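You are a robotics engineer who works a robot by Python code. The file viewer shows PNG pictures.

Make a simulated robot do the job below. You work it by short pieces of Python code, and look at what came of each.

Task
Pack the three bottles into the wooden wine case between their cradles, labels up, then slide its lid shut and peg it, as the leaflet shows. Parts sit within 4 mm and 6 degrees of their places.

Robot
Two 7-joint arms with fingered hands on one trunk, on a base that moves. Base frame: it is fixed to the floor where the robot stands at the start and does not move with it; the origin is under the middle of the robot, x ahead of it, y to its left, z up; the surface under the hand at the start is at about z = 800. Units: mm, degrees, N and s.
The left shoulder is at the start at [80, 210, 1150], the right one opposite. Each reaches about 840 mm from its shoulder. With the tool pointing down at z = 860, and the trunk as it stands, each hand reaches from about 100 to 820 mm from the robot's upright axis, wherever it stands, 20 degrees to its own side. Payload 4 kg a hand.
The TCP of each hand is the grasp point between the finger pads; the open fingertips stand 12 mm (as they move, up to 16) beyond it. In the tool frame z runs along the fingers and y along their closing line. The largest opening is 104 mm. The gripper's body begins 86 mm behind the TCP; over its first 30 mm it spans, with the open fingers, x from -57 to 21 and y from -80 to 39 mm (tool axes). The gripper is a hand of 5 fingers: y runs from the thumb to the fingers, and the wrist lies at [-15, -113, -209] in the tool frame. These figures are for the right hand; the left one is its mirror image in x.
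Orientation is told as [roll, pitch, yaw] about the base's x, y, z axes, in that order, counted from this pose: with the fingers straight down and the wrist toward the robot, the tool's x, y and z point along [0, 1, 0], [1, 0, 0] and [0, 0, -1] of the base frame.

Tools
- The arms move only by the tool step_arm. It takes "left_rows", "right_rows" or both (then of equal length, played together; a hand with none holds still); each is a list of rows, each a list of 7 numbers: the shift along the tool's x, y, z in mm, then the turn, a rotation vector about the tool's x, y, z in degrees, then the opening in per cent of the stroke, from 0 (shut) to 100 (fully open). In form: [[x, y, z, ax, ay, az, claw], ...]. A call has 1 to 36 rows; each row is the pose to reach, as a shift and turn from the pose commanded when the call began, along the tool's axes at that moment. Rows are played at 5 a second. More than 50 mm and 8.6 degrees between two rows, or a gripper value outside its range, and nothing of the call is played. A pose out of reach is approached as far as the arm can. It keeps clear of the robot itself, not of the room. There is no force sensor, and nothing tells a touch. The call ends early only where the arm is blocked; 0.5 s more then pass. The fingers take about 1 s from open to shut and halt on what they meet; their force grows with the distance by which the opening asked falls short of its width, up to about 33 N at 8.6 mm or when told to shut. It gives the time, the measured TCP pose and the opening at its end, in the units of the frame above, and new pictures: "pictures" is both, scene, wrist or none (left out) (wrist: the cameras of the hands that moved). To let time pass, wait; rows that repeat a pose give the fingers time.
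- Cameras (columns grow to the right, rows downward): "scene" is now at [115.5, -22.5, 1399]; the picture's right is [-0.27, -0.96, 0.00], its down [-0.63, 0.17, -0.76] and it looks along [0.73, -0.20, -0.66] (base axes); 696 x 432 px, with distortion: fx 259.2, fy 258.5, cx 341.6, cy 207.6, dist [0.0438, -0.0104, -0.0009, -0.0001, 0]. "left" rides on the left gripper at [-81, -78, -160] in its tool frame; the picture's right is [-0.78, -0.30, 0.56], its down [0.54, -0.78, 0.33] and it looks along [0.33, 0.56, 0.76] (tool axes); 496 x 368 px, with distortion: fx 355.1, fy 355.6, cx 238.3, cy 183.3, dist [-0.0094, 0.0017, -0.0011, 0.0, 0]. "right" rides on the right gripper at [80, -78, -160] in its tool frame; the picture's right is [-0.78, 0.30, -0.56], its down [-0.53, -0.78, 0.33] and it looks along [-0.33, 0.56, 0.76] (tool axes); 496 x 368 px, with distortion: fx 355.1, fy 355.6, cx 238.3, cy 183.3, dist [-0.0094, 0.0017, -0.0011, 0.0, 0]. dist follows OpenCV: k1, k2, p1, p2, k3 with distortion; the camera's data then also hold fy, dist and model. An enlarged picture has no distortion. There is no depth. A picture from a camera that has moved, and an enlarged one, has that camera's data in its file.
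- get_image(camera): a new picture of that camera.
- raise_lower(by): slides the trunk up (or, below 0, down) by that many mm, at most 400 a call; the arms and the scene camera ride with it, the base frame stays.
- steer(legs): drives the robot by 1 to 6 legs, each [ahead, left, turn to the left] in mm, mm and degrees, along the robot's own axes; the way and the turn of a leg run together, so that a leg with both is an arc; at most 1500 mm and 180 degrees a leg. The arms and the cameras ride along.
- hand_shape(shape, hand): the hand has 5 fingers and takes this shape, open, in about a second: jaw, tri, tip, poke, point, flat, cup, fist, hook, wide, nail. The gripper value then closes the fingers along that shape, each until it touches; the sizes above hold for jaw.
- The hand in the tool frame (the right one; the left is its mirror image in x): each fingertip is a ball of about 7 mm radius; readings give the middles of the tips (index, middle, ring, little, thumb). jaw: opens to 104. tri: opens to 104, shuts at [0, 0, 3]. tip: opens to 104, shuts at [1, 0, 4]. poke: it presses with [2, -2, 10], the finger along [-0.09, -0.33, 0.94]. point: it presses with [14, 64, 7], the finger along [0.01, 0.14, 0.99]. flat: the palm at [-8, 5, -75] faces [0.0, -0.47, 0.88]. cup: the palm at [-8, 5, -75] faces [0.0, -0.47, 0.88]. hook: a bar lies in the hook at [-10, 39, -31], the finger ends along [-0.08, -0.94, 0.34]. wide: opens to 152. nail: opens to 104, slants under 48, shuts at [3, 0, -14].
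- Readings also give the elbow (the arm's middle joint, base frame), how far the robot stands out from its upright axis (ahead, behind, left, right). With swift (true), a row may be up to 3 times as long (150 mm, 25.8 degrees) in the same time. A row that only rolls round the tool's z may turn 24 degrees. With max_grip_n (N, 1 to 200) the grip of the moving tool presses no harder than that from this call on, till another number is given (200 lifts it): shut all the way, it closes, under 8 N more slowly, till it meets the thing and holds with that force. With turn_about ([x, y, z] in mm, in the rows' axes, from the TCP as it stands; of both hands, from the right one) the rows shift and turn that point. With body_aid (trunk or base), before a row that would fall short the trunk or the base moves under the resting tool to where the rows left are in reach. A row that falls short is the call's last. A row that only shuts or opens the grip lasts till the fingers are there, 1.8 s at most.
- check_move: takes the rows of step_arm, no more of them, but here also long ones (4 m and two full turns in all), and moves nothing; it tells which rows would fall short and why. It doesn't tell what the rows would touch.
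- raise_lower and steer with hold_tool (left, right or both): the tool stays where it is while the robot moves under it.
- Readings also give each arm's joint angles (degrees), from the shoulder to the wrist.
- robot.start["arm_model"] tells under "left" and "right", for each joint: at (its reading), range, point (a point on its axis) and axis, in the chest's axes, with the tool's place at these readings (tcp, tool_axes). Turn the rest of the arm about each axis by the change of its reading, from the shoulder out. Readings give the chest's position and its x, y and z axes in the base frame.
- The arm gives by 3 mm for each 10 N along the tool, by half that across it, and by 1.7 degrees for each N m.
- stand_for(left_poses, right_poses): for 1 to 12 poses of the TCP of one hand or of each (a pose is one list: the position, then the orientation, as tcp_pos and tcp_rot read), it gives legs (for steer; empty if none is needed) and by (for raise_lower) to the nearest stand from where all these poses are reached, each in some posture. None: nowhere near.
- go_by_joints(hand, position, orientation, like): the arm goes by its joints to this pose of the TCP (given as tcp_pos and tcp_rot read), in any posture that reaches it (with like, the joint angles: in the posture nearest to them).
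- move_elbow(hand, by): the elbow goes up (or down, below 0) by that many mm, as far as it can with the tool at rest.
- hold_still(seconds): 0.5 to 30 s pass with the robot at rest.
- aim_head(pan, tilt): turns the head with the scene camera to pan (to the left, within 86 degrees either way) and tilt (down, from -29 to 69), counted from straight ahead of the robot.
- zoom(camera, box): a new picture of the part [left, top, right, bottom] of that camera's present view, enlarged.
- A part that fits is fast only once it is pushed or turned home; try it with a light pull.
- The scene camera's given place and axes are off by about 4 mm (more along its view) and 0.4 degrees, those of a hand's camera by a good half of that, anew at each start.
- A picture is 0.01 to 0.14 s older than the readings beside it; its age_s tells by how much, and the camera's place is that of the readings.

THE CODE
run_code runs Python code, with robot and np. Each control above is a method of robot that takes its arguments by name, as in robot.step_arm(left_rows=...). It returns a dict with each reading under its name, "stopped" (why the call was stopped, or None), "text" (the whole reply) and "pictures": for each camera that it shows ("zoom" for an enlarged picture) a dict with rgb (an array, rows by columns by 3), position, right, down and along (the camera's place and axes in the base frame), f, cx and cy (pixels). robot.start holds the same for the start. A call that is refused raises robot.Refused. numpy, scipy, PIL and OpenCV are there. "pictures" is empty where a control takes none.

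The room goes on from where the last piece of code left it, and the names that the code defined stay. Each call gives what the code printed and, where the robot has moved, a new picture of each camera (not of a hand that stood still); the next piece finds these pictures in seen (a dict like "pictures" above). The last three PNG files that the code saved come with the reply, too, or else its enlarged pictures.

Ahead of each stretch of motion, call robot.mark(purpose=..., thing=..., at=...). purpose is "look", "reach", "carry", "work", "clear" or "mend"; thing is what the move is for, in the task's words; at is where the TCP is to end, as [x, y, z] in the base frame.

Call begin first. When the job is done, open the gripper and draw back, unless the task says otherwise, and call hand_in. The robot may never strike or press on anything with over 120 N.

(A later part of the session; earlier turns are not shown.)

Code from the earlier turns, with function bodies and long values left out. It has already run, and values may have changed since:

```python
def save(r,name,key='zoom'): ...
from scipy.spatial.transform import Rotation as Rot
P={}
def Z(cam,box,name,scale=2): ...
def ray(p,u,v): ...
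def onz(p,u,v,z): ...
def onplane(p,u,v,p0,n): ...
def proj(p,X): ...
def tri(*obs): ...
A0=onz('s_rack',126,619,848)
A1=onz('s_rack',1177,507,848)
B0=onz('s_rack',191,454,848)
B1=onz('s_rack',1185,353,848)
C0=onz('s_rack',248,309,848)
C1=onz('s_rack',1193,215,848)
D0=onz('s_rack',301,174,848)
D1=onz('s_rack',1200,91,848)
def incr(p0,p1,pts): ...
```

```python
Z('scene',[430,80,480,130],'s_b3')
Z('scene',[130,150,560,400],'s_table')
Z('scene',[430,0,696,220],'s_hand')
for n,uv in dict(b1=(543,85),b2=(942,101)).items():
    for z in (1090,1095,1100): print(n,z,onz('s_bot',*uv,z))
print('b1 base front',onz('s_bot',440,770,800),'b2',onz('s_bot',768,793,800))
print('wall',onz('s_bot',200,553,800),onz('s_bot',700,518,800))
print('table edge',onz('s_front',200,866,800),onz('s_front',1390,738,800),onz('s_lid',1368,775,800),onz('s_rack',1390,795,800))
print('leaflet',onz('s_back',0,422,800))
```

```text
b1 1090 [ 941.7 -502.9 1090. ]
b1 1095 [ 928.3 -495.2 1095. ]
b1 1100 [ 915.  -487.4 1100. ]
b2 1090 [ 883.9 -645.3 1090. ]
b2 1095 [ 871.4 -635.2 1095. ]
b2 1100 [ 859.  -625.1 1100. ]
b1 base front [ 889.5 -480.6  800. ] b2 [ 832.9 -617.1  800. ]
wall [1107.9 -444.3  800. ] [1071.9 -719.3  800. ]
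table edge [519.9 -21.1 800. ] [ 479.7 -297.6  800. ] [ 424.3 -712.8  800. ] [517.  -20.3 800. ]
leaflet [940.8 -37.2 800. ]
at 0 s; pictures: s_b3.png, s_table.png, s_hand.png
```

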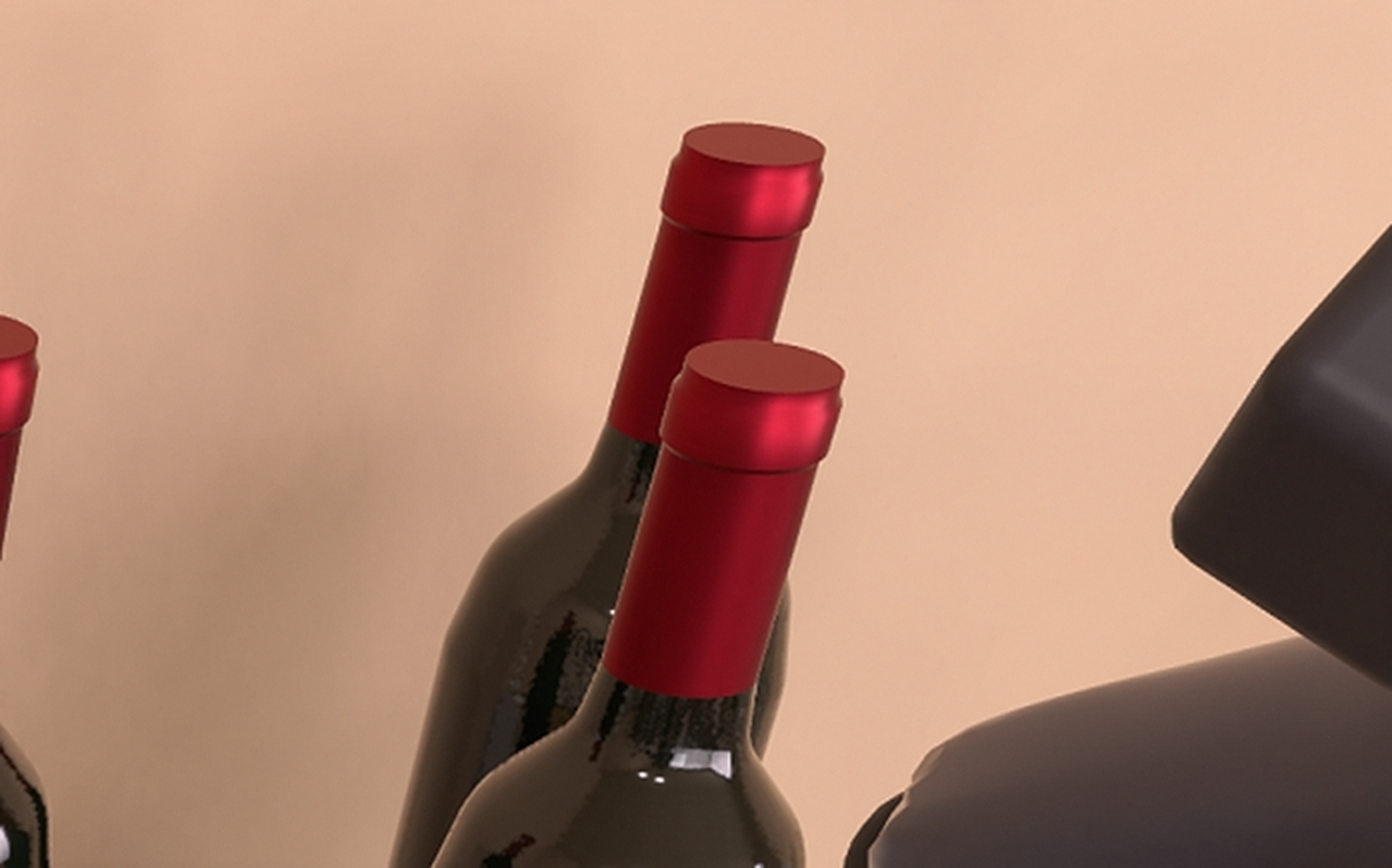

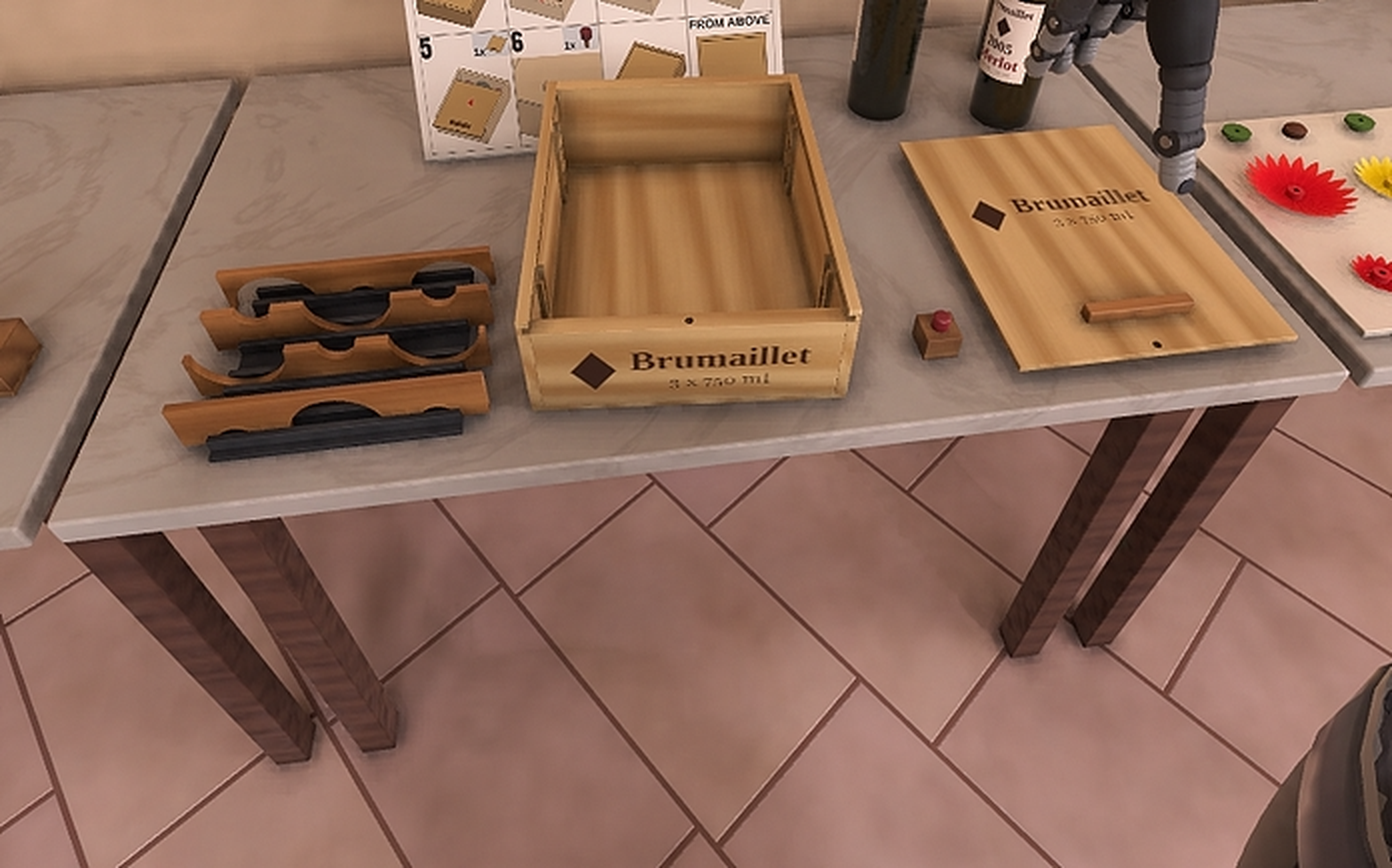

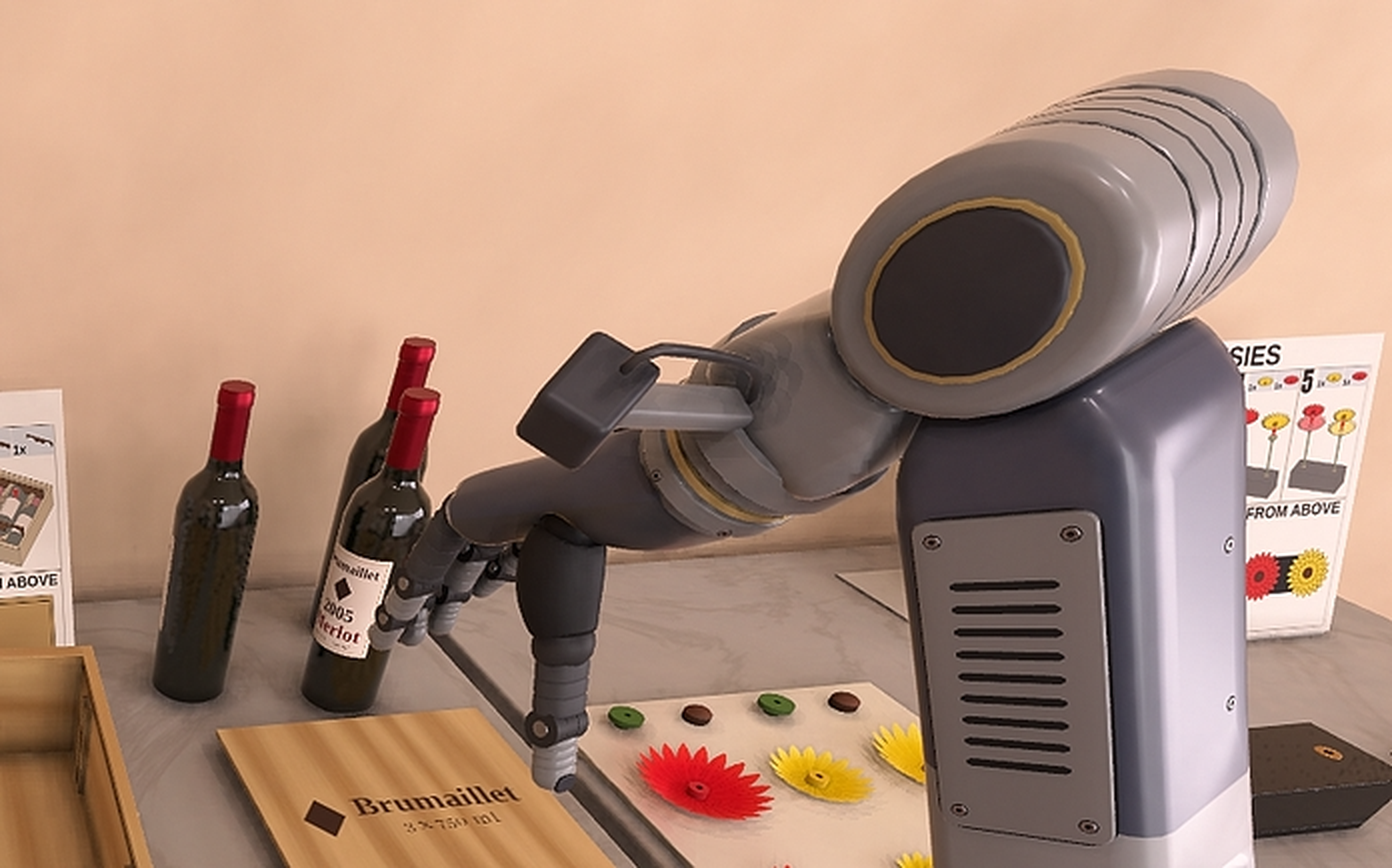

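```python
print('b3',onz('s_b3',754,143,1098),'b2',onz('s_b3',765,366,1098))
print('legs',[onz('s_table',u,v,0) for u,v in [(272,765),(360,752),(1012,658),(1085,648)]])
print('table corners',onz('s_table',48,522,800),onz('s_table',1345,373,800))
from scipy.optimize import least_squares
AM=robot.start['arm_model']
R0=np.array([[0,1,0],[1,0,0],[0,0,-1]],float).T
def rpy2R(r): return Rot.from_euler('xyz',r,degrees=True).as_matrix()@R0
def R2rpy(R): return Rot.from_matrix(R@R0.T).as_euler('xyz',degrees=True)
def rv(v): return Rot.from_rotvec(np.radians(np.array(v,float))).as_matrix()
def rod(a,t):
    c,s=np.cos(t),np.sin(t);x,y,z=a;C=1-c
    return np.array([[c+x*x*C,x*y*C-z*s,x*z*C+y*s],[y*x*C+z*s,c+y*y*C,y*z*C-x*s],[z*x*C-y*s,z*y*C+x*s,c+z*z*C]])
KM={h:dict(at=np.array(AM[h]['at']),pt=np.array(AM[h]['point']),ax=np.array([np.array(a)/np.linalg.norm(a) for a in AM[h]['axis']]),tcp=np.array(AM[h]['tcp']),R=np.array(AM[h]['tool_axes']).T,rg=np.array(AM[h]['range'])) for h in AM}
def fk(h,q,full=False):
    m=KM[h];R=np.eye(3);t=np.zeros(3);pts=[];axs=[]
    for i in range(7):
        pts.append(R@m['pt'][i]+t);axs.append(R@m['ax'][i])
        Ri=rod(m['ax'][i],np.radians(q[i]-m['at'][i]));ti=m['pt'][i]-Ri@m['pt'][i]
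        t=R@ti+t;R=R@Ri
    p=R@m['tcp']+t;Rt=R@m['R']
    return (p,Rt,np.array(pts),np.array(axs)) if full else (p,Rt)
def tochest(st,p,R):
    Rc=rv([0,0,st[2]]);c=np.array([st[0],st[1],st[3]])
    return Rc.T@(np.array(p)-c),Rc.T@R
def ik(h,p,R,st,q0,it=60,cen=0.02):
    p,R=tochest(st,p,R);q=np.array(q0,float);rg=KM[h]['rg'];mid=rg.mean(1);half=(rg[:,1]-rg[:,0])/2
    for k in range(it):
        pp,RR,pts,axs=fk(h,q,True)
        e=np.r_[(p-pp)/300,Rot.from_matrix(R@RR.T).as_rotvec()]
        J=np.vstack([np.cross(axs,pp-pts).T/300,axs.T])
        Jp=J.T@np.linalg.inv(J@J.T+1e-3*np.eye(6))
        n=np.linalg.norm(e); 
        dq=Jp@(e*min(1,0.5/max(n,1e-9)))
        g=-((q-mid)/half)**5*cen*10*(k<it-8)
        dq+=(np.eye(7)-Jp@J)@g
        q=np.clip(q+np.degrees(dq),rg[:,0]+1,rg[:,1]-1)
    pp,RR,pts,axs=fk(h,q,True)
    err=np.linalg.norm(p-pp)+5*np.degrees(np.linalg.norm(Rot.from_matrix(R@RR.T).as_rotvec()))
    Rc=rv([0,0,st[2]]);c=np.array([st[0],st[1],st[3]])
    return q,err,pts@Rc.T+c
rng=np.random.default_rng(0)
def iks(h,p,R,st,n=12):
    out=[];rg=KM[h]['rg']
    for k in range(n):
        q0=KM[h]['at'] if k==0 else rg[:,0]+(rg[:,1]-rg[:,0])*rng.uniform(.15,.85,7)
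        q,e,pts=ik(h,p,R,st,q0)
        if e<3 and not any(np.abs(q-o[0]).max()<25 for o in out): out.append((q,pts))
    return out
for h in KM:
    p,R,pts,axs=fk(h,np.zeros(7),True);print(h,p,R2rpy(R));print(pts);print(np.round(axs,2).tolist())
print(robot.stand_for(right_poses=[[1000,-690,1080,0,0,0]]))
```

```text
b3 [ 983.6 -707.4 1098. ] b2 [ 864.1 -629.3 1098. ]
legs [array([672.4, 435.7,   0. ]), array([656.1, 314.7,   0. ]), array([ 521.4, -663.4,    0. ]), array([ 504.3, -782.2,    0. ])]
table corners [569.3 349.7 800. ] [ 424.5 -709.   800. ]
left [  44.1  194.9 -835.2] [ 0.  36.9 -0. ]
[[  77.2  209.8   70.3]
 [  77.4  209.8    0.3]
 [  77.6  209.8  -89.7]
 [  58.1  209.8 -299.8]
 [  78.4  209.8 -395.8]
 [  78.9  209.8 -599.7]
 [  79.1  209.9 -669.8]]
[[-0.0, -0.0, 1.0], [-0.0, -1.0, -0.0], [-0.0, -0.0, 1.0], [-0.0, -1.0, -0.0], [-0.0, -0.0, 1.0], [-0.0, -1.0, -0.0], [-0.0, -0.0, 1.0]]
right [  44.1 -195.  -835.1] [ 0.  36.9  0. ]
[[  77.2 -210.2   70.2]
 [  77.4 -210.2    0.2]
 [  77.6 -210.1  -89.7]
 [  58.1 -210.1 -299.8]
 [  78.3 -210.1 -395.7]
 [  78.8 -210.  -599.7]
 [  79.  -210.1 -669.7]]
[[0.0, 0.0, -1.0], [-0.0, -1.0, -0.0], [0.0, 0.0, -1.0], [-0.0, -1.0, -0.0], [0.0, 0.0, -1.0], [0.0, -1.0, -0.0], [0.0, 0.0, -1.0]]
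{'stopped': None, 'text': 'legs: [[450.0, -225.0, 0.0]]\nby: 0.0', 'legs': [[450.0, -225.0, 0.0]], 'by': 0.0, 'pictures': {}}
at 0 s; pictures: scene
```

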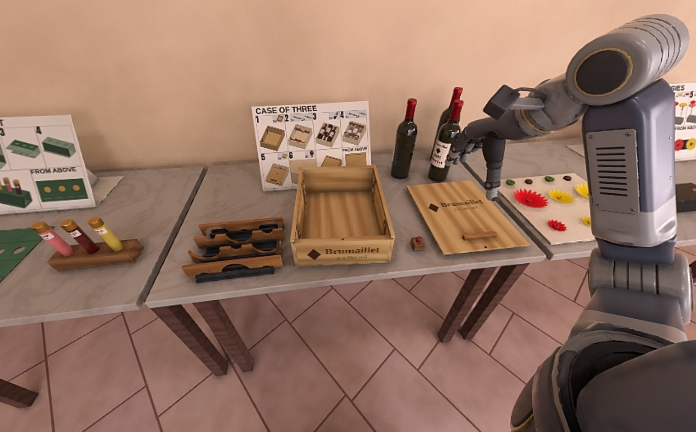

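```python
zt=911
FL,FR,BL,BR=[onz(p,u,v,zt) for (p,u,v) in [('s_front',83,379),('s_front',1299,329),('s_back',162,129),('s_back',1171,98)]]
Cc=(FL+FR+BL+BR)/4;Cc[2]=800
U=(BL+BR-FL-FR);U/=np.linalg.norm(U);W=np.array([0,0,1.]);V=np.cross(W,U)
print(Cc,np.degrees(np.arctan2(U[1],U[0])),np.linalg.norm(BL-FL),np.linalg.norm(FL-FR),np.linalg.norm(BL-BR))
def loc(X): d=np.array(X)-Cc; return np.array([d@U,d@V,d[2]])
def glo(u,v,w): return Cc+u*U+v*V+w*W
print('front wall',[loc(onplane('s_front',u,v,FL,U)) for u,v in [(83,379),(131,377),(131,393),(109,396),(109,418),(137,416),(145,685),(1247,371),(1277,348),(1256,332),(1243,637),(1207,624)]])
print('front wall top back',loc(onz('s_front',142,365,900)),loc(onz('s_front',1236,322,900)),'hole',loc(onz('s_front',693,368,900)))
print('back inner',loc(onz('s_back',197,161,zt)),loc(onz('s_back',1140,133,zt)))
print('floor back',loc(onz('s_back',700,462,808)))
print('far guide feet',[loc(onz('s_back',u,v,808)) for u,v in [(220,622),(238,622),(1126,590),(1144,590)]])
for nm,p,u,v,vv in [('nearL far rail','s_front',184,173,118),('nearL near rail','s_front',183,227,118),('nearR far','s_front',1168,136,-118),('nearR near','s_front',1176,188,-118),('farL far','s_back',205,295,118),('farL near','s_back',203,337,118),('farR far','s_back',1142,272,-118),('farR near','s_back',1150,306,-118)]:
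    print(nm,loc(onz(p,u,v,885)),loc(onz(p,u,v,890)))
```

```text
[ 710.2 -182.2  800. ] -12.722605104617788 341.40576478723676 265.0729175102994 265.57732183450617
front wall [array([-172.1,  132.5,  111. ]), array([-172.1,  122.2,  111.1]), array([-172.1,  122.8,  106. ]), array([-172.1,  127.7,  105.3]), array([-172.1,  128.5,   98.1]), array([-172.1,  122.4,   98.5]), array([-172.1,  131.7,    2.1]), array([-172.1, -121.9,  100.5]), array([-172.1, -127.6,  107.6]), array([-172.1, -122.3,  113.1]), array([-172.1, -132.9,    4.5]), array([-172.1, -123.5,   10.1])]
front wall top back [-158.5  122.3  100. ] [-156.9 -122.3  100. ] hole [-165.1    0.4  100. ]
back inner [153.5 122.6 111. ] [ 155.7 -122.2  111. ]
floor back [154.5  -7.    8. ]
far guide feet [array([ 91.2, 122.5,   8. ]), array([ 91. , 117.8,   8. ]), array([  93.3, -118. ,    8. ]), array([  93.1, -122.8,    8. ])]
nearL far rail [-82.2 120.5  85. ] [-87.4 119.6  90. ]
nearL near rail [-100.8  119.3   85. ] [-105.8  118.4   90. ]
nearR far [ -80.3 -121.6   85. ] [ -85.5 -120.2   90. ]
nearR near [ -98.6 -120.5   85. ] [-103.6 -119.    90. ]
farL far [130.6 121.6  85. ] [123.4 120.7  90. ]
farL near [112.  120.9  85. ] [104.9 120.   90. ]
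farR far [ 129.9 -121.2   85. ] [ 122.7 -119.8   90. ]
farR near [ 114.5 -121.1   85. ] [ 107.4 -119.7   90. ]
at 0 s; pictures: none, as the robot has not moved
```

```python
def profile(p,axis_xy,pts):
    out=[]
    for u,v in pts:
        o,d=ray(p,u,v); a=np.array([*axis_xy,0.]); n=np.cross(d,W); n/=np.linalg.norm(n)
        r=(o-a)@n; t=((a-o)[:2]@d[:2])/(d[:2]@d[:2]); out.append((round(r,1),round((o+t*d)[2]-800,1)))
    return out
b1=onz('s_bot',543,85,1097)[:2]; print(b1)
print(profile('s_bot',b1,[(358,715),(381,550),(403,400),(408,355),(420,315),(445,283),(468,262),(482,238),(496,125),(501,95)]))
print(profile('s_bot',b1,[(519,725),(548,560),(583,385),(587,345),(578,305),(560,278),(555,255),(556,238),(573,130),(581,100)]))
def oncyl(p,u,v,c,r=37):
    o,d=ray(p,u,v);oc=o[:2]-c;A=d[:2]@d[:2];B=2*oc@d[:2];C=oc@oc-r*r;D=B*B-4*A*C
    t=(-B-np.sqrt(max(D,0)))/(2*A);X=o+t*d
    return round(np.degrees(np.arctan2(*(X[:2]-c)[::-1])),1),round(X[2]-800,1),D>0
b2=onz('s_bot',942,101,1097)[:2]; print(b2)
print(profile('s_bot',b2,[(679,740),(722,550),(768,375),(838,765),(962,365)]))
for uv in [(770,524),(879,466),(818,675),(752,520),(789,527)]: print(oncyl('s_bot',*uv,b2))
for uv in [(407,414),(379,615)]: print(oncyl('s_bot',*uv,b1))
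```

```text
[ 923. -492.]
[(np.float64(-35.0), np.float64(1.9)), (np.float64(-35.6), np.float64(90.0)), (np.float64(-35.6), np.float64(162.4)), (np.float64(-36.2), np.float64(182.7)), (np.float64(-33.7), np.float64(200.6)), (np.float64(-25.5), np.float64(215.1)), (np.float64(-17.6), np.float64(224.7)), (np.float64(-13.6), np.float64(235.1)), (np.float64(-15.3), np.float64(280.4)), (np.float64(-15.2), np.float64(292.0))]
[(np.float64(39.3), np.float64(9.0)), (np.float64(37.4), np.float64(95.6)), (np.float64(37.3), np.float64(178.1)), (np.float64(35.7), np.float64(195.5)), (np.float64(29.0), np.float64(211.8)), (np.float64(19.9), np.float64(222.0)), (np.float64(16.3), np.float64(231.2)), (np.float64(15.4), np.float64(238.1)), (np.float64(14.3), np.float64(281.1)), (np.float64(15.2), np.float64(292.7))]
[ 866.5 -631.2]
[(np.float64(-34.7), np.float64(-3.9)), (np.float64(-37.3), np.float64(96.6)), (np.float64(-36.9), np.float64(179.4)), (np.float64(36.7), np.float64(1.6)), (np.float64(35.7), np.float64(197.3))]
(np.float64(108.7), np.float64(128.2), np.True_)
(np.float64(165.9), np.float64(163.5), np.True_)
(np.float64(167.1), np.float64(63.5), np.True_)
(np.float64(93.1), np.float64(125.2), np.True_)
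(np.float64(122.2), np.float64(130.4), np.True_)
(np.float64(88.6), np.float64(164.0), np.True_)
(np.float64(91.3), np.float64(67.4), np.True_)
at 0 s; pictures: none, as the robot has not moved
```

```python
def Rzy(z,y):
    z=np.array(z,float);z/=np.linalg.norm(z);y=np.array(y,float);y=y-z*(y@z);y/=np.linalg.norm(y)
    return np.c_[np.cross(y,z),y,z]
def az(a): return np.array([np.cos(np.radians(a)),np.sin(np.radians(a)),0])
def sd(a): return np.sin(np.radians(a))
def cd(a): return np.cos(np.radians(a))
def show(name,h,p,R,st,n=10):
    s=iks(h,p,R,st,n)
    print(name,h,'rpy',R2rpy(R),'NONE' if not s else '')
    for q,pts in s[:3]: print('    ',np.round(q),'elb',np.round(pts[3]),'wr',np.round(pts[5]))
poses=[('rackC','left',[700,125,835],Rzy(-W+0.17*U,U)),('rackB','left',[648,132,835],Rzy(-W,U)),
('farslot','left',glo(100,0,41),Rzy(-W+0.17*U,U)),('farslot hi','left',glo(100,0,160),Rzy(-W+0.17*U,U)),('nearslot','left',glo(-100,0,41),Rzy(-W,U)),
('R place','left',glo(-35,-80,54),Rzy(-V*sd(47)-W*cd(47),V)),
('R place','right',glo(-35,-80,54),Rzy(-V*sd(47)-W*cd(47),V)),
('L place','right',glo(-35,80,54),Rzy(V*sd(47)-W*cd(47),-V)),
('L place','left',glo(-35,80,54),Rzy(V*sd(47)-W*cd(47),-V)),
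('M neck','right',glo(-120,0,54),Rzy(-W,V)),('M base','left',glo(75,0,54),Rzy(-W,-V)),
('M neck','left',glo(-120,0,54),Rzy(-W,-V)),('M base','right',glo(75,0,54),Rzy(-W,V)),
('B2 pick','right',[866,-631,915],Rzy(-az(155),az(155+90))),
]
for st in [(190,-300,-12.7,1200)]:
    for n,h,p,R in poses: show(n,h,p,R,st)
```

```text
rackC left rpy [ -0.   -9.6 -12.7] 
     [ 70.  23. -11.  84.  43. -80. -56.] elb [362. -28. 916.] wr [ 560.  172. 1022.]
     [-72. -45. 102.  84.  70. -55. -38.] elb [273.  92. 984.] wr [ 560.  172. 1022.]
     [ 48.  23.  19.  84.  34. -86. -63.] elb [399. -59. 918.] wr [ 560.  172. 1022.]
rackB left rpy [  0.    0.  -12.7] 
     [ 72.  22. -10.  90.  36. -91. -54.] elb [358. -29. 915.] wr [ 541.  172. 1044.]
     [ 34.  27.  41.  90.  18. -98. -68.] elb [429. -81. 925.] wr [ 541.  172. 1044.]
     [  96.   99. -137.   90.  -28.   12.  120.] elb [ 334.  181. 1262.] wr [ 541.  172. 1044.]
farslot left rpy [ -0.   -9.6 -12.7] 
     [ 54.  39. -74.  89.  18. -57.  27.] elb [436.  23. 962.] wr [ 668. -157. 1028.]
     [  8.  20.  -4.  89.   5. -63.  -5.] elb [ 394. -117.  911.] wr [ 668. -157. 1028.]
     [-46.  58.  95.  89. -18. -57. -61.] elb [ 429. -339. 1042.] wr [ 668. -157. 1028.]
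farslot hi left rpy [ -0.   -9.6 -12.7] 
     [ 53.  62. -76.  98.  35. -69.  38.] elb [ 498.   72. 1053.] wr [ 668. -157. 1147.]
     [-41.  58.  71.  98. -26. -76. -44.] elb [ 445. -325. 1034.] wr [ 668. -157. 1147.]
     [ 38.  41. -45.  98.  20. -80.  17.] elb [473. -19. 964.] wr [ 668. -157. 1147.]
nearslot left rpy [  0.    0.  -12.7] 
     [  82.   67. -122.  124.   19.  -60.   65.] elb [ 396.  156. 1094.] wr [ 505. -121. 1050.]
     [ 52. -13. -36. 124.   4. -79. -18.] elb [ 241. -155.  911.] wr [ 505. -121. 1050.]
     [-54.  77. 126. 124. 163.  68.  85.] elb [ 413. -390. 1146.] wr [ 505. -121. 1050.]
R place left rpy [ 0.  47.  77.3] 
     [ 54.  62. -91.  95.  70. -85. 131.] elb [ 499.   78. 1062.] wr [ 660. -176. 1080.]
     [ -47.   77.  104.   95.  111.   86. -142.] elb [ 443. -375. 1136.] wr [ 660. -175. 1080.]
     [  52.   75. -102.   95.  -99.   73.  -46.] elb [ 523.   88. 1126.] wr [ 660. -175. 1080.]
R place right rpy [ 0.  47.  77.3] 
     [-43.  77. -75.  12.  67. -88. -35.] elb [ 481. -393. 1126.] wr [ 690. -182. 1080.]
     [-54.  77.  79.  11.  96.  86. 134.] elb [ 424. -314. 1129.] wr [ 690. -182. 1080.]
     [-43.  79. -95.  11. -93.  86. 145.] elb [ 484. -392. 1143.] wr [ 690. -182. 1080.]
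L place right rpy [   0.    47.  -102.7] 
     [-43.  70. -44.  23.  46. -78. 148.] elb [ 464. -393. 1083.] wr [ 662. -167. 1080.]
     [-63.  77.  85.  23. -73. -73. 128.] elb [ 391. -285. 1130.] wr [ 662. -167. 1080.]
     [-55.  67.  16.  23.  -8. -81. 138.] elb [ 416. -339. 1066.] wr [ 662. -167. 1080.]
L place left rpy [   0.    47.  -102.7] 
     [  49.   77. -102.   88.   70.  -85.  -47.] elb [ 536.   77. 1137.] wr [ 692. -174. 1080.]
     [-43.  67.  91.  88. 106.  81.  45.] elb [ 450. -352. 1082.] wr [ 692. -174. 1080.]
     [  49.   79. -104.   88. -108.   83.  134.] elb [ 540.   76. 1149.] wr [ 692. -174. 1080.]
M neck right rpy [ 0.   0.  77.3] 
     [-12.  56. -72.  72.  62. -58. -16.] elb [ 466. -545. 1029.] wr [ 583. -270. 1063.]
     [-59.  38.  20.  72.  15. -83. -47.] elb [ 332. -394.  953.] wr [ 583. -270. 1063.]
     [  97.  -57. -107.   72.  -18.  -82.  -73.] elb [ 284. -282. 1032.] wr [ 583. -270. 1063.]
M base left rpy [   0.     0.  -102.7] 
     [ 39.  64. -69.  49.  94. -84. -87.] elb [ 544.   21. 1065.] wr [ 823.  -91. 1063.]
     [ 40.  74. -92.  49. -62.  75.  91.] elb [ 559.   40. 1121.] wr [ 823.  -91. 1063.]
     [ -10.   74.   91.   49.  -51. -103. -130.] elb [ 570. -243. 1119.] wr [ 823.  -91. 1063.]
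M neck left rpy [   0.     0.  -102.7] 
     [ 80.  59. -95. 100.  93. -79. -72.] elb [ 393.  132. 1046.] wr [ 633.  -49. 1063.]
     [  78.   70. -103.  100.  -77.   68.  106.] elb [ 412.  153. 1100.] wr [ 633.  -48. 1063.]
     [-100.  -50.   92.  100.  -94.   87.  108.] elb [ 382.  108. 1009.] wr [ 633.  -48. 1063.]
M base right rpy [ 0.   0.  77.3] NONE
B2 pick right rpy [  90.    0. -115.] 
     [-22.  54.  -2.  11.  84.  73.  26.] elb [ 448. -487. 1008.] wr [ 724. -440.  900.]
     [-25.  55.  29.  11.  54.  71.  27.] elb [ 447. -462. 1013.] wr [ 724. -440.  900.]
     [-28.  58.  80.  11.   4.  68.  31.] elb [ 459. -435. 1040.] wr [ 724. -440.  900.]
at 0 s; pictures: none, as the robot has not moved
```

```python
S=robot.start
ch=np.array(S['chest position']);Rch=np.array(S['chest axes']).T
p,R,pts,axs=fk('right',S['right_joint angles'],True)
pts=pts@Rch.T+ch;axs=axs@Rch.T
print(pts)
def dist_axis(pn,u,v,a,d):
    o,r=ray(pn,u,v);n=np.cross(r,d);n/=np.linalg.norm(n)
    A=np.c_[r,-d,n];t=np.linalg.solve(A,a-o);return round(t[2],1),round(t[1],1)
print('J6 housing',[dist_axis('s_hand',u,v,pts[5],axs[5]) for u,v in [(930,148),(1100,80),(1060,395),(1280,225)]])
for t in (-60,-50,-40,40,50,60): print(t,proj('s_hand',pts[5]+t*axs[5]))
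print('forearm',[dist_axis('s_hand',u,v,pts[5],axs[4]) for u,v in [(898,500),(1248,450),(925,800),(1250,800)]])
print('hand neck',[dist_axis('s_hand',u,v,pts[5],axs[6]) for u,v in [(760,315),(850,497),(660,400),(760,528),(540,460),(640,550)]])
Rt=rpy2R(S['right_tcp_rot']);tp=np.array(S['right_tcp_pos'])
for f in S['right_fingertips']: print(proj('s_hand',tp+Rt@f), proj('s_bot',tp+Rt@f), proj('s_lid',tp+Rt@f),proj('r_lid',tp+Rt@f))
print('cam',proj('s_hand',tp+Rt@[80,-78,-160]))
print('thumb outline',[Rt.T@(onplane('s_hand',u,v,tp,Rt[:,0])-tp) for u,v in [(532,775),(575,775),(527,725),(587,725),(535,665),(592,665),(518,590),(606,570),(545,520),(600,548)]])
print('index outline',[Rt.T@(onplane('s_hand',u,v,tp+6*Rt[:,0],Rt[:,0])-tp) for u,v in [(370,635),(398,640),(375,610),(393,575),(440,590),(440,505),(480,470),(470,545)]])
```

```text
[[  79.6 -210.1 1219.8]
 [  79.6 -210.1 1149.8]
 [ 120.  -288.6 1132.9]
 [ 203.5 -473.9 1076.3]
 [ 233.6 -430.7 1159. ]
 [ 321.1 -374.4 1334.5]
 [ 363.4 -374.4 1278.7]]
J6 housing [(np.float64(40.2), np.float64(-46.8)), (np.float64(37.1), np.float64(21.7)), (np.float64(-26.4), np.float64(-44.3)), (np.float64(-18.3), np.float64(65.3))]
-60 [941.1 333.8]
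-50 [967.  319.5]
-40 [992.4 305.4]
40 [1178.8  201.9]
50 [1200.3  190.1]
60 [1221.3  178.4]
forearm [(np.float64(39.8), np.float64(-52.7)), (np.float64(-25.1), np.float64(-57.7)), (np.float64(41.1), np.float64(-152.4)), (np.float64(-25.3), np.float64(-157.1))]
hand neck [(np.float64(-37.2), np.float64(64.2)), (np.float64(26.3), np.float64(76.3)), (np.float64(-34.7), np.float64(105.2)), (np.float64(21.4), np.float64(105.2)), (np.float64(-44.2), np.float64(155.6)), (np.float64(6.8), np.float64(147.8))]
[389.6 645.4] [870.4 646. ] [523.7 -47.7] [592.3 158.1]
[415.6 640.7] [926.8 635.9] [582.7 -58.2] [654.4 199.6]
[448.1 629.7] [996.9 612. ] [656.1 -83.2] [732.9 241.3]
[489.2 592.6] [1086.   531.8] [ 749.2 -167. ] [859.6 259. ]
[558.8 782.7] [1236.5  943.1] [906.5 263. ] [387.9 824.8]
cam [582.  433.2]
thumb outline [array([ -0. , -45.3,   8.8]), array([ -0. , -64. ,  -5.5]), array([ -0. , -32.5,  -8.9]), array([ -0. , -58.9, -27.3]), array([ -0. , -24. , -34.2]), array([  0. , -49.2, -49.6]), array([ -0. ,  -0.8, -57.2]), array([ -0. , -37.1, -84.8]), array([ -0. ,  -0.6, -88.7]), array([ -0. , -30.6, -90.7])]
index outline [array([ 6. , 73. ,  6.2]), array([ 6. , 52.3, -2.8]), array([ 6. , 74.7, -7.3]), array([  6. ,  69.4, -29.5]), array([  6. ,  36. , -38.8]), array([  6. ,  52.9, -72.6]), array([  6. ,  36.3, -95.4]), array([  6. ,  27.5, -65.2])]
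at 0 s; pictures: none, as the robot has not moved
```

```python
robot.mark(purpose='look',thing='wine case and the room before the table',at=[508,420,1147])
r=robot.aim_head(pan=10,tilt=58); print(r['text']); last=r
```

```text
time: 1.3
left_tcp_pos: [508.2, 420.0, 1147.0]
left_tcp_rot: [-0.2, 0.0, 0.2]
left_width: 103.6
left_shape: jaw
left_fingertips: [[-5.9, 58.2, 2.9], [11.6, 59.0, 4.0], [28.5, 60.1, 0.7], [43.2, 57.4, -19.4], [-0.4, -59.2, 2.2]]
left_joint angles: [67.6, 92.9, -46.9, 79.1, 77.6, -96.3, 7.6]
left_elbow: [180.3, 493.3, 1153.8]
right_tcp_pos: [437.6, -359.0, 1124.2]
right_tcp_rot: [0.0, 0.1, 0.1]
right_width: 103.7
right_shape: jaw
right_fingertips: [[5.3, 57.7, 3.5], [-10.3, 58.5, 3.8], [-27.9, 58.5, 0.2], [-42.8, 56.3, -19.7], [-0.1, -58.7, 2.7]]
right_joint angles: [62.7, 79.1, -31.3, 102.1, 68.0, -115.3, 17.8]
right_elbow: [205.1, -473.6, 1077.8]
trunk travel left (down, up): [-525.0, 315.0]
robot x, y, heading: [0.4, 1.8, -0.0]
stands out: [585.0, 270.0, 553.0, 545.0]
chest position: [2.2, 0.1, 1149.8]
chest axes: [[1.0, 0.0, -0.0023], [0.0, 1.0, -0.0001], [0.0023, 0.0001, 1.0]]
head pan, tilt: [10.0, 57.9]
at 1 s; pictures: scene
```

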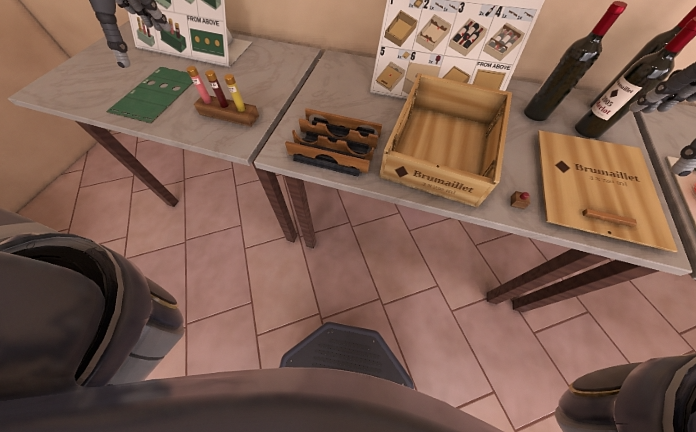

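```python
Z('scene',[250,300,440,420],'s1_base');Z('scene',[370,135,515,220],'s1_front');Z('scene',[395,65,525,150],'s1_back')
print(P['s1_base']['position'])
```

```text
[ 101.6   12.3 1375.7]
at 1 s; pictures: s1_base.png, s1_front.png, s1_back.png
```

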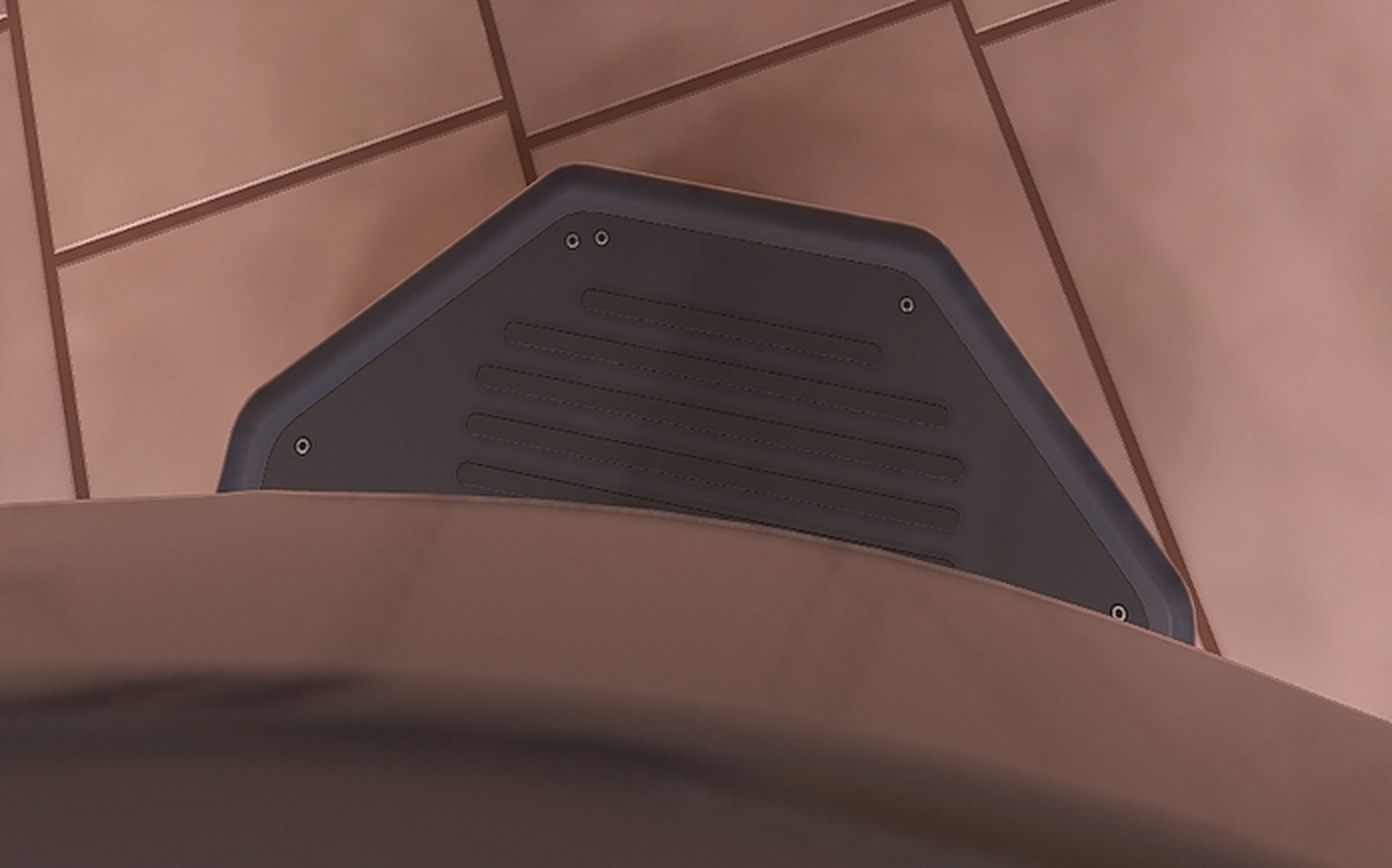

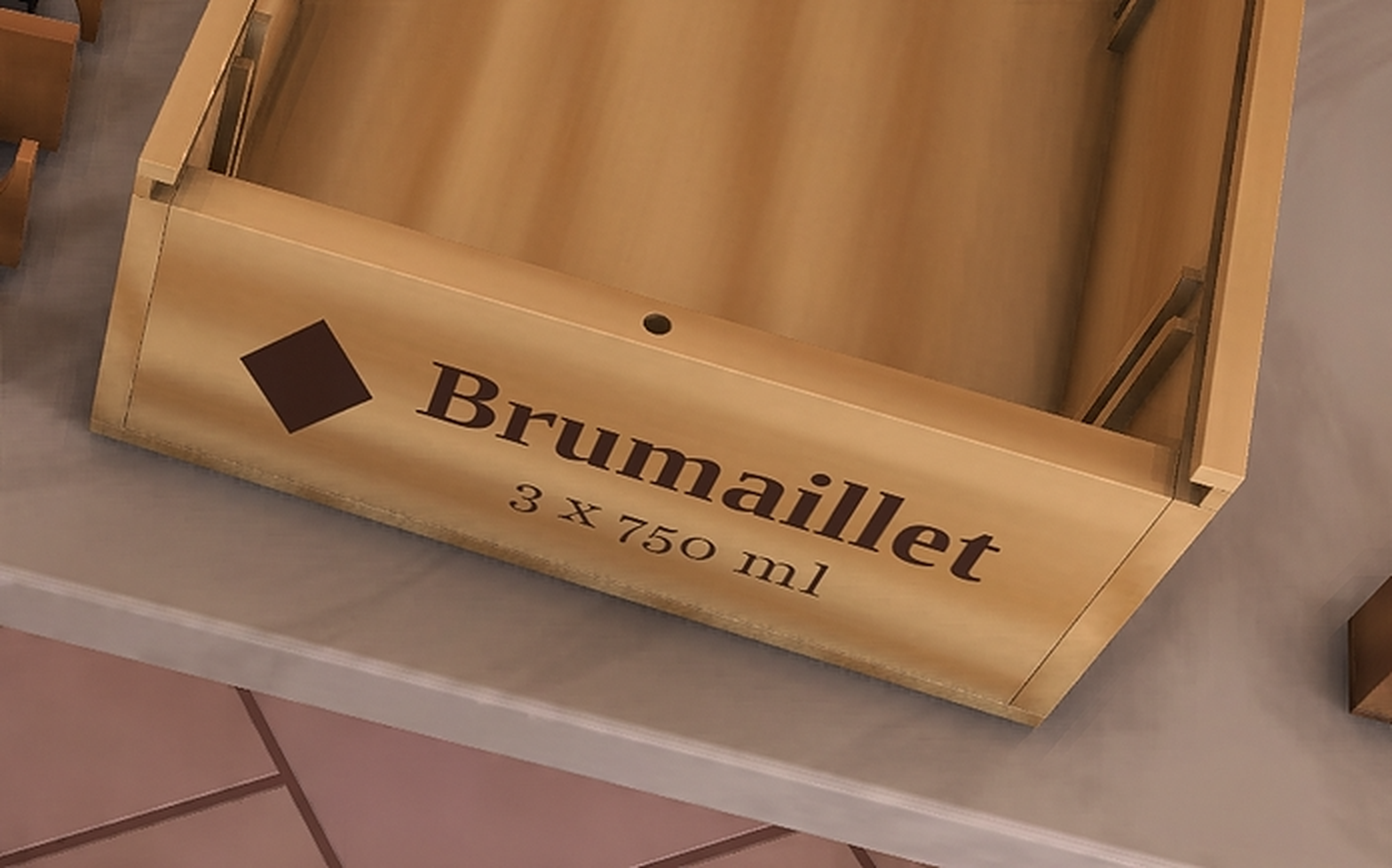

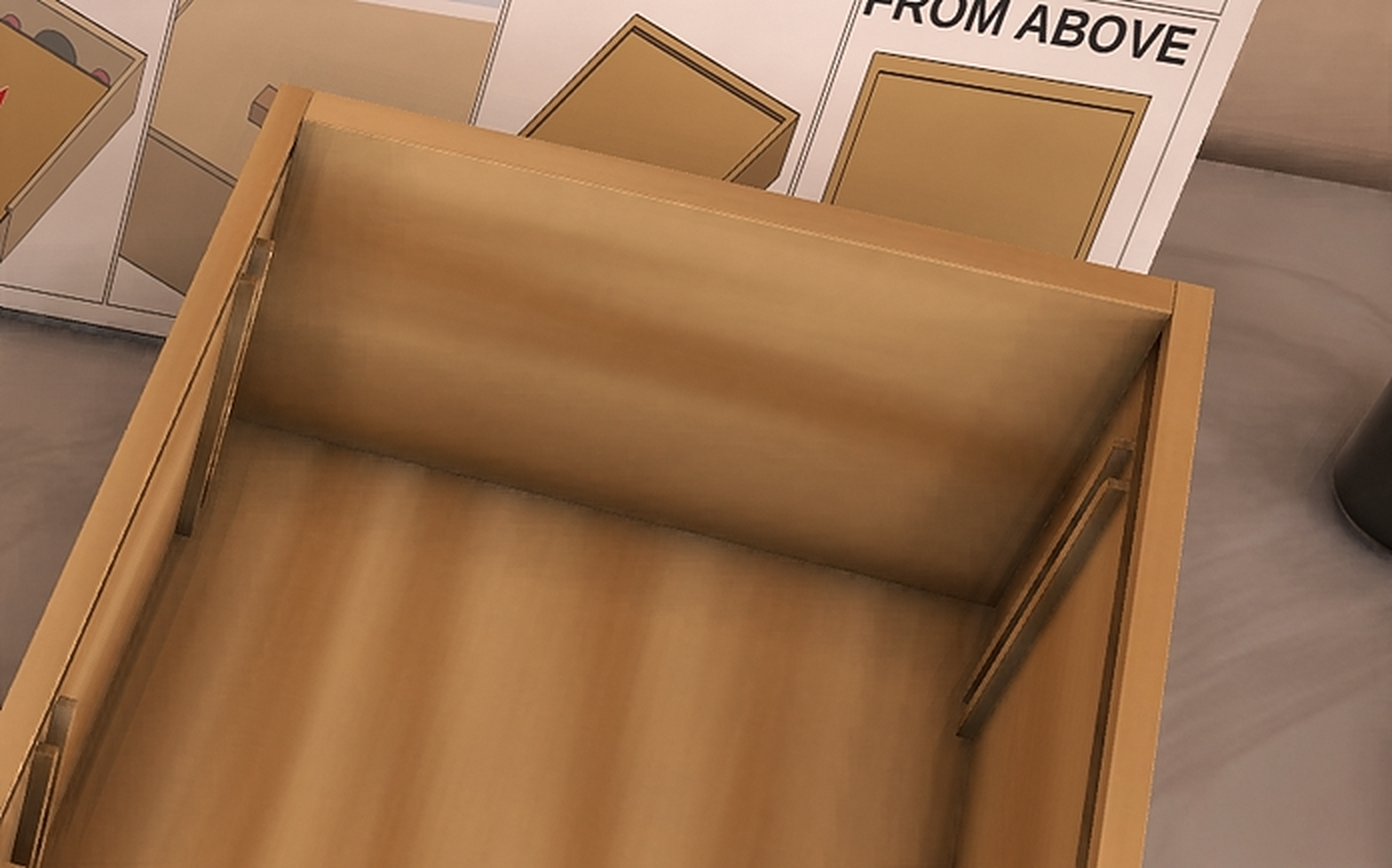

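```python
for z in (200,300): print(z,[onz('s1_base',u,v,z) for u,v in [(570,163),(935,228),(245,400),(1190,590)]])
for z in (1250,1200,800): print('chest',z,onz('s1_base',720,520,z))
print([loc(onz(p,u,v,911)) for p,u,v in [('s1_front',139,158),('s1_front',1246,478),('s1_back',282,85),('s1_back',1214,289)]])
for st in [(230,-310,-12.7,1200)]:
    for n,h,p,R in poses: 
        if n in('rackC','nearslot','R place','L place','B2 pick','M base'): show(n,h,p,R,st,6)
```

```text
200 [array([260.3,  99. , 200. ]), array([ 262.7, -108.5,  200. ]), array([115.1, 246.8, 200. ]), array([ 116.9, -254.2,  200. ])]
300 [array([246.8,  91.6, 300. ]), array([249. , -98.2, 300. ]), array([114. , 226.9, 300. ]), array([ 115.6, -231.5,  300. ])]
chest 1250 [ 102.     9.7 1250. ]
chest 1200 [ 102.2    8.6 1200. ]
chest 800 [103.4   0.2 800. ]
[array([-173.5,  136.3,  111. ]), array([-171.8, -129.5,  111. ]), array([168.6, 137.2, 111. ]), array([ 172.1, -129.1,  111. ])]
rackC left rpy [ -0.   -9.6 -12.7] 
     [ 69.  19.  -2.  88.  43. -87. -61.] elb [397. -54. 911.] wr [ 560.  172. 1022.]
     [ -62.  -48.   94.   88. -103.   54.  139.] elb [273.  86. 998.] wr [ 560.  172. 1022.]
     [ 104.   91. -131.   88.  -16.   13.   97.] elb [ 332.  177. 1218.] wr [ 560.  172. 1022.]
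nearslot left rpy [  0.    0.  -12.7] 
     [  84.   74. -132.  130.   11.  -57.   77.] elb [ 433.  159. 1133.] wr [ 505. -121. 1050.]
     [ 53. -24. -30. 131.   5. -77. -28.] elb [ 241. -202.  932.] wr [ 505. -121. 1050.]
     [-23. -23.  28. 131.  11. -73.   1.] elb [238. -52. 931.] wr [ 505. -121. 1050.]
R place left rpy [ 0.  47.  77.3] 
     [ 61.  60. -95. 104.  67. -86. 134.] elb [ 513.   85. 1054.] wr [ 660. -176. 1080.]
     [-51.  78. 108. 104. -68. -85.  32.] elb [ 466. -395. 1145.] wr [ 660. -175. 1080.]
     [ -53.   72.  103.  104.  117.   91. -146.] elb [ 454. -391. 1112.] wr [ 660. -175. 1080.]
R place right rpy [ 0.  47.  77.3] 
     [-36.  75. -84.  31.  73. -90. -22.] elb [ 533. -435. 1123.] wr [ 690. -182. 1080.]
     [ -47.   63.  -17.   31.   10. -101.  -35.] elb [ 476. -391. 1047.] wr [ 690. -182. 1080.]
L place right rpy [   0.    47.  -102.7] 
     [-45.  62. -33.  37.  33. -85. 154.] elb [ 482. -405. 1044.] wr [ 662. -167. 1080.]
     [-72.  69.  66.  37. -51. -80. 128.] elb [ 385. -284. 1087.] wr [ 662. -167. 1080.]
     [-36.  77. -90.  37. -95.  70. -17.] elb [ 535. -434. 1133.] wr [ 663. -167. 1080.]
L place left rpy [   0.    47.  -102.7] 
     [  55.   78. -105.   98.   69.  -84.  -42.] elb [ 558.   88. 1143.] wr [ 692. -174. 1080.]
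     [-47.  74. 102.  98. 102.  73.  38.] elb [ 479. -383. 1120.] wr [ 692. -174. 1080.]
M base left rpy [   0.     0.  -102.7] 
     [ 48.  62. -75.  63.  95. -83. -81.] elb [ 555.   45. 1055.] wr [ 823.  -91. 1063.]
     [ 49.  74. -96.  63. -64.  71.  95.] elb [ 573.   65. 1122.] wr [ 823.  -91. 1063.]
     [ 46.  57. -66.  63. -93.  88.  99.] elb [ 550.   30. 1033.] wr [ 823.  -91. 1063.]
M base right rpy [ 0.   0.  77.3] 
     [-25.  68. -55.  26.  78. -60. -53.] elb [ 531. -490. 1078.] wr [ 773. -313. 1063.]
     [-49.  79. 106.  26. 119.  64.  98.] elb [ 487. -342. 1150.] wr [ 773. -313. 1063.]
     [ -25.   68.  -51.   26. -105.   60.  127.] elb [ 529. -488. 1075.] wr [ 773. -313. 1063.]
B2 pick right rpy [  90.    0. -115.] 
     [-44.  52.  78.  34.  16.  59.  29.] elb [ 450. -393. 1014.] wr [ 724. -440.  900.]
     [ -10.   70. -138.   34. -149.   91.   43.] elb [ 545. -557. 1111.] wr [ 724. -440.  900.]
at 1 s; pictures: none, as the robot has not moved
```

```python
robot.mark(purpose='reach',thing='cradles and wine case',at=[813,-2,1200])
r=robot.raise_lower(by=55)
r=robot.steer(legs=[[255,-275,-12.7]]); print(r['text']); last=r
```

```text
time: 5.5
left_tcp_pos: [815.9, 3.8, 1201.5]
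left_tcp_rot: [-0.2, 0.2, -12.2]
left_width: 103.6
left_shape: jaw
left_fingertips: [[-5.9, 58.2, 2.9], [11.6, 59.0, 4.0], [28.5, 60.1, 0.7], [43.2, 57.4, -19.4], [-0.4, -59.2, 2.2]]
left_joint angles: [67.6, 93.0, -46.8, 79.0, 77.7, -96.4, 7.5]
left_elbow: [509.6, 146.6, 1207.1]
right_tcp_pos: [581.0, -743.0, 1180.3]
right_tcp_rot: [0.0, 0.1, -12.3]
right_width: 103.7
right_shape: jaw
right_fingertips: [[5.3, 57.7, 3.5], [-10.3, 58.5, 3.8], [-27.9, 58.5, 0.2], [-42.8, 56.3, -19.7], [-0.1, -58.7, 2.7]]
right_joint angles: [62.7, 79.3, -31.2, 102.0, 68.1, -115.4, 17.8]
right_elbow: [331.9, -805.1, 1130.3]
trunk travel left (down, up): [-579.0, 261.0]
robot x, y, heading: [228.9, -295.6, -12.5]
stands out: [585.0, 270.0, 553.0, 545.0]
chest position: [233.6, -299.1, 1205.4]
chest axes: [[0.977, -0.2131, -0.0024], [0.2131, 0.977, 0.0], [0.0024, -0.0005, 1.0]]
head pan, tilt: [10.0, 57.9]
at 6 s; pictures: scene, right, left
```

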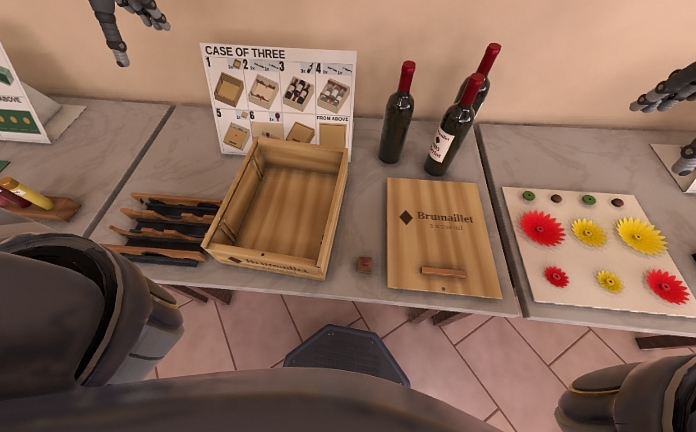

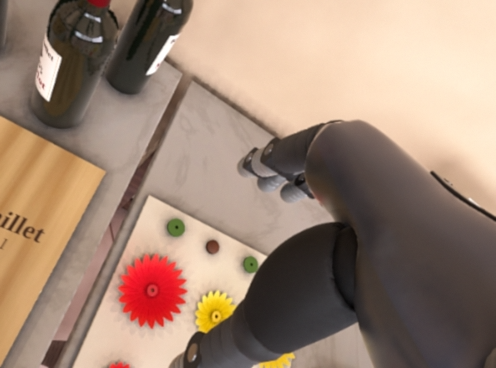

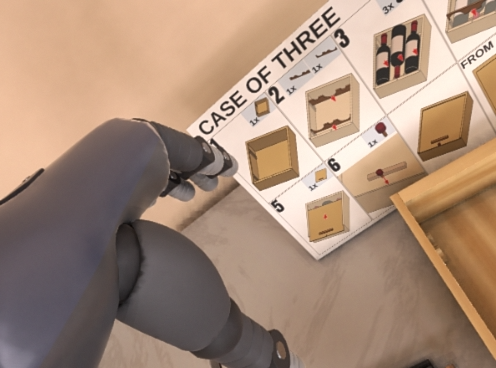

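```python
Z('left',[290,80,496,270],'l2_leaf');Z('scene',[195,205,345,290],'s2_front');Z('scene',[220,128,360,215],'s2_back')
```

```text
at 6 s; pictures: l2_leaf.png, s2_front.png, s2_back.png
```

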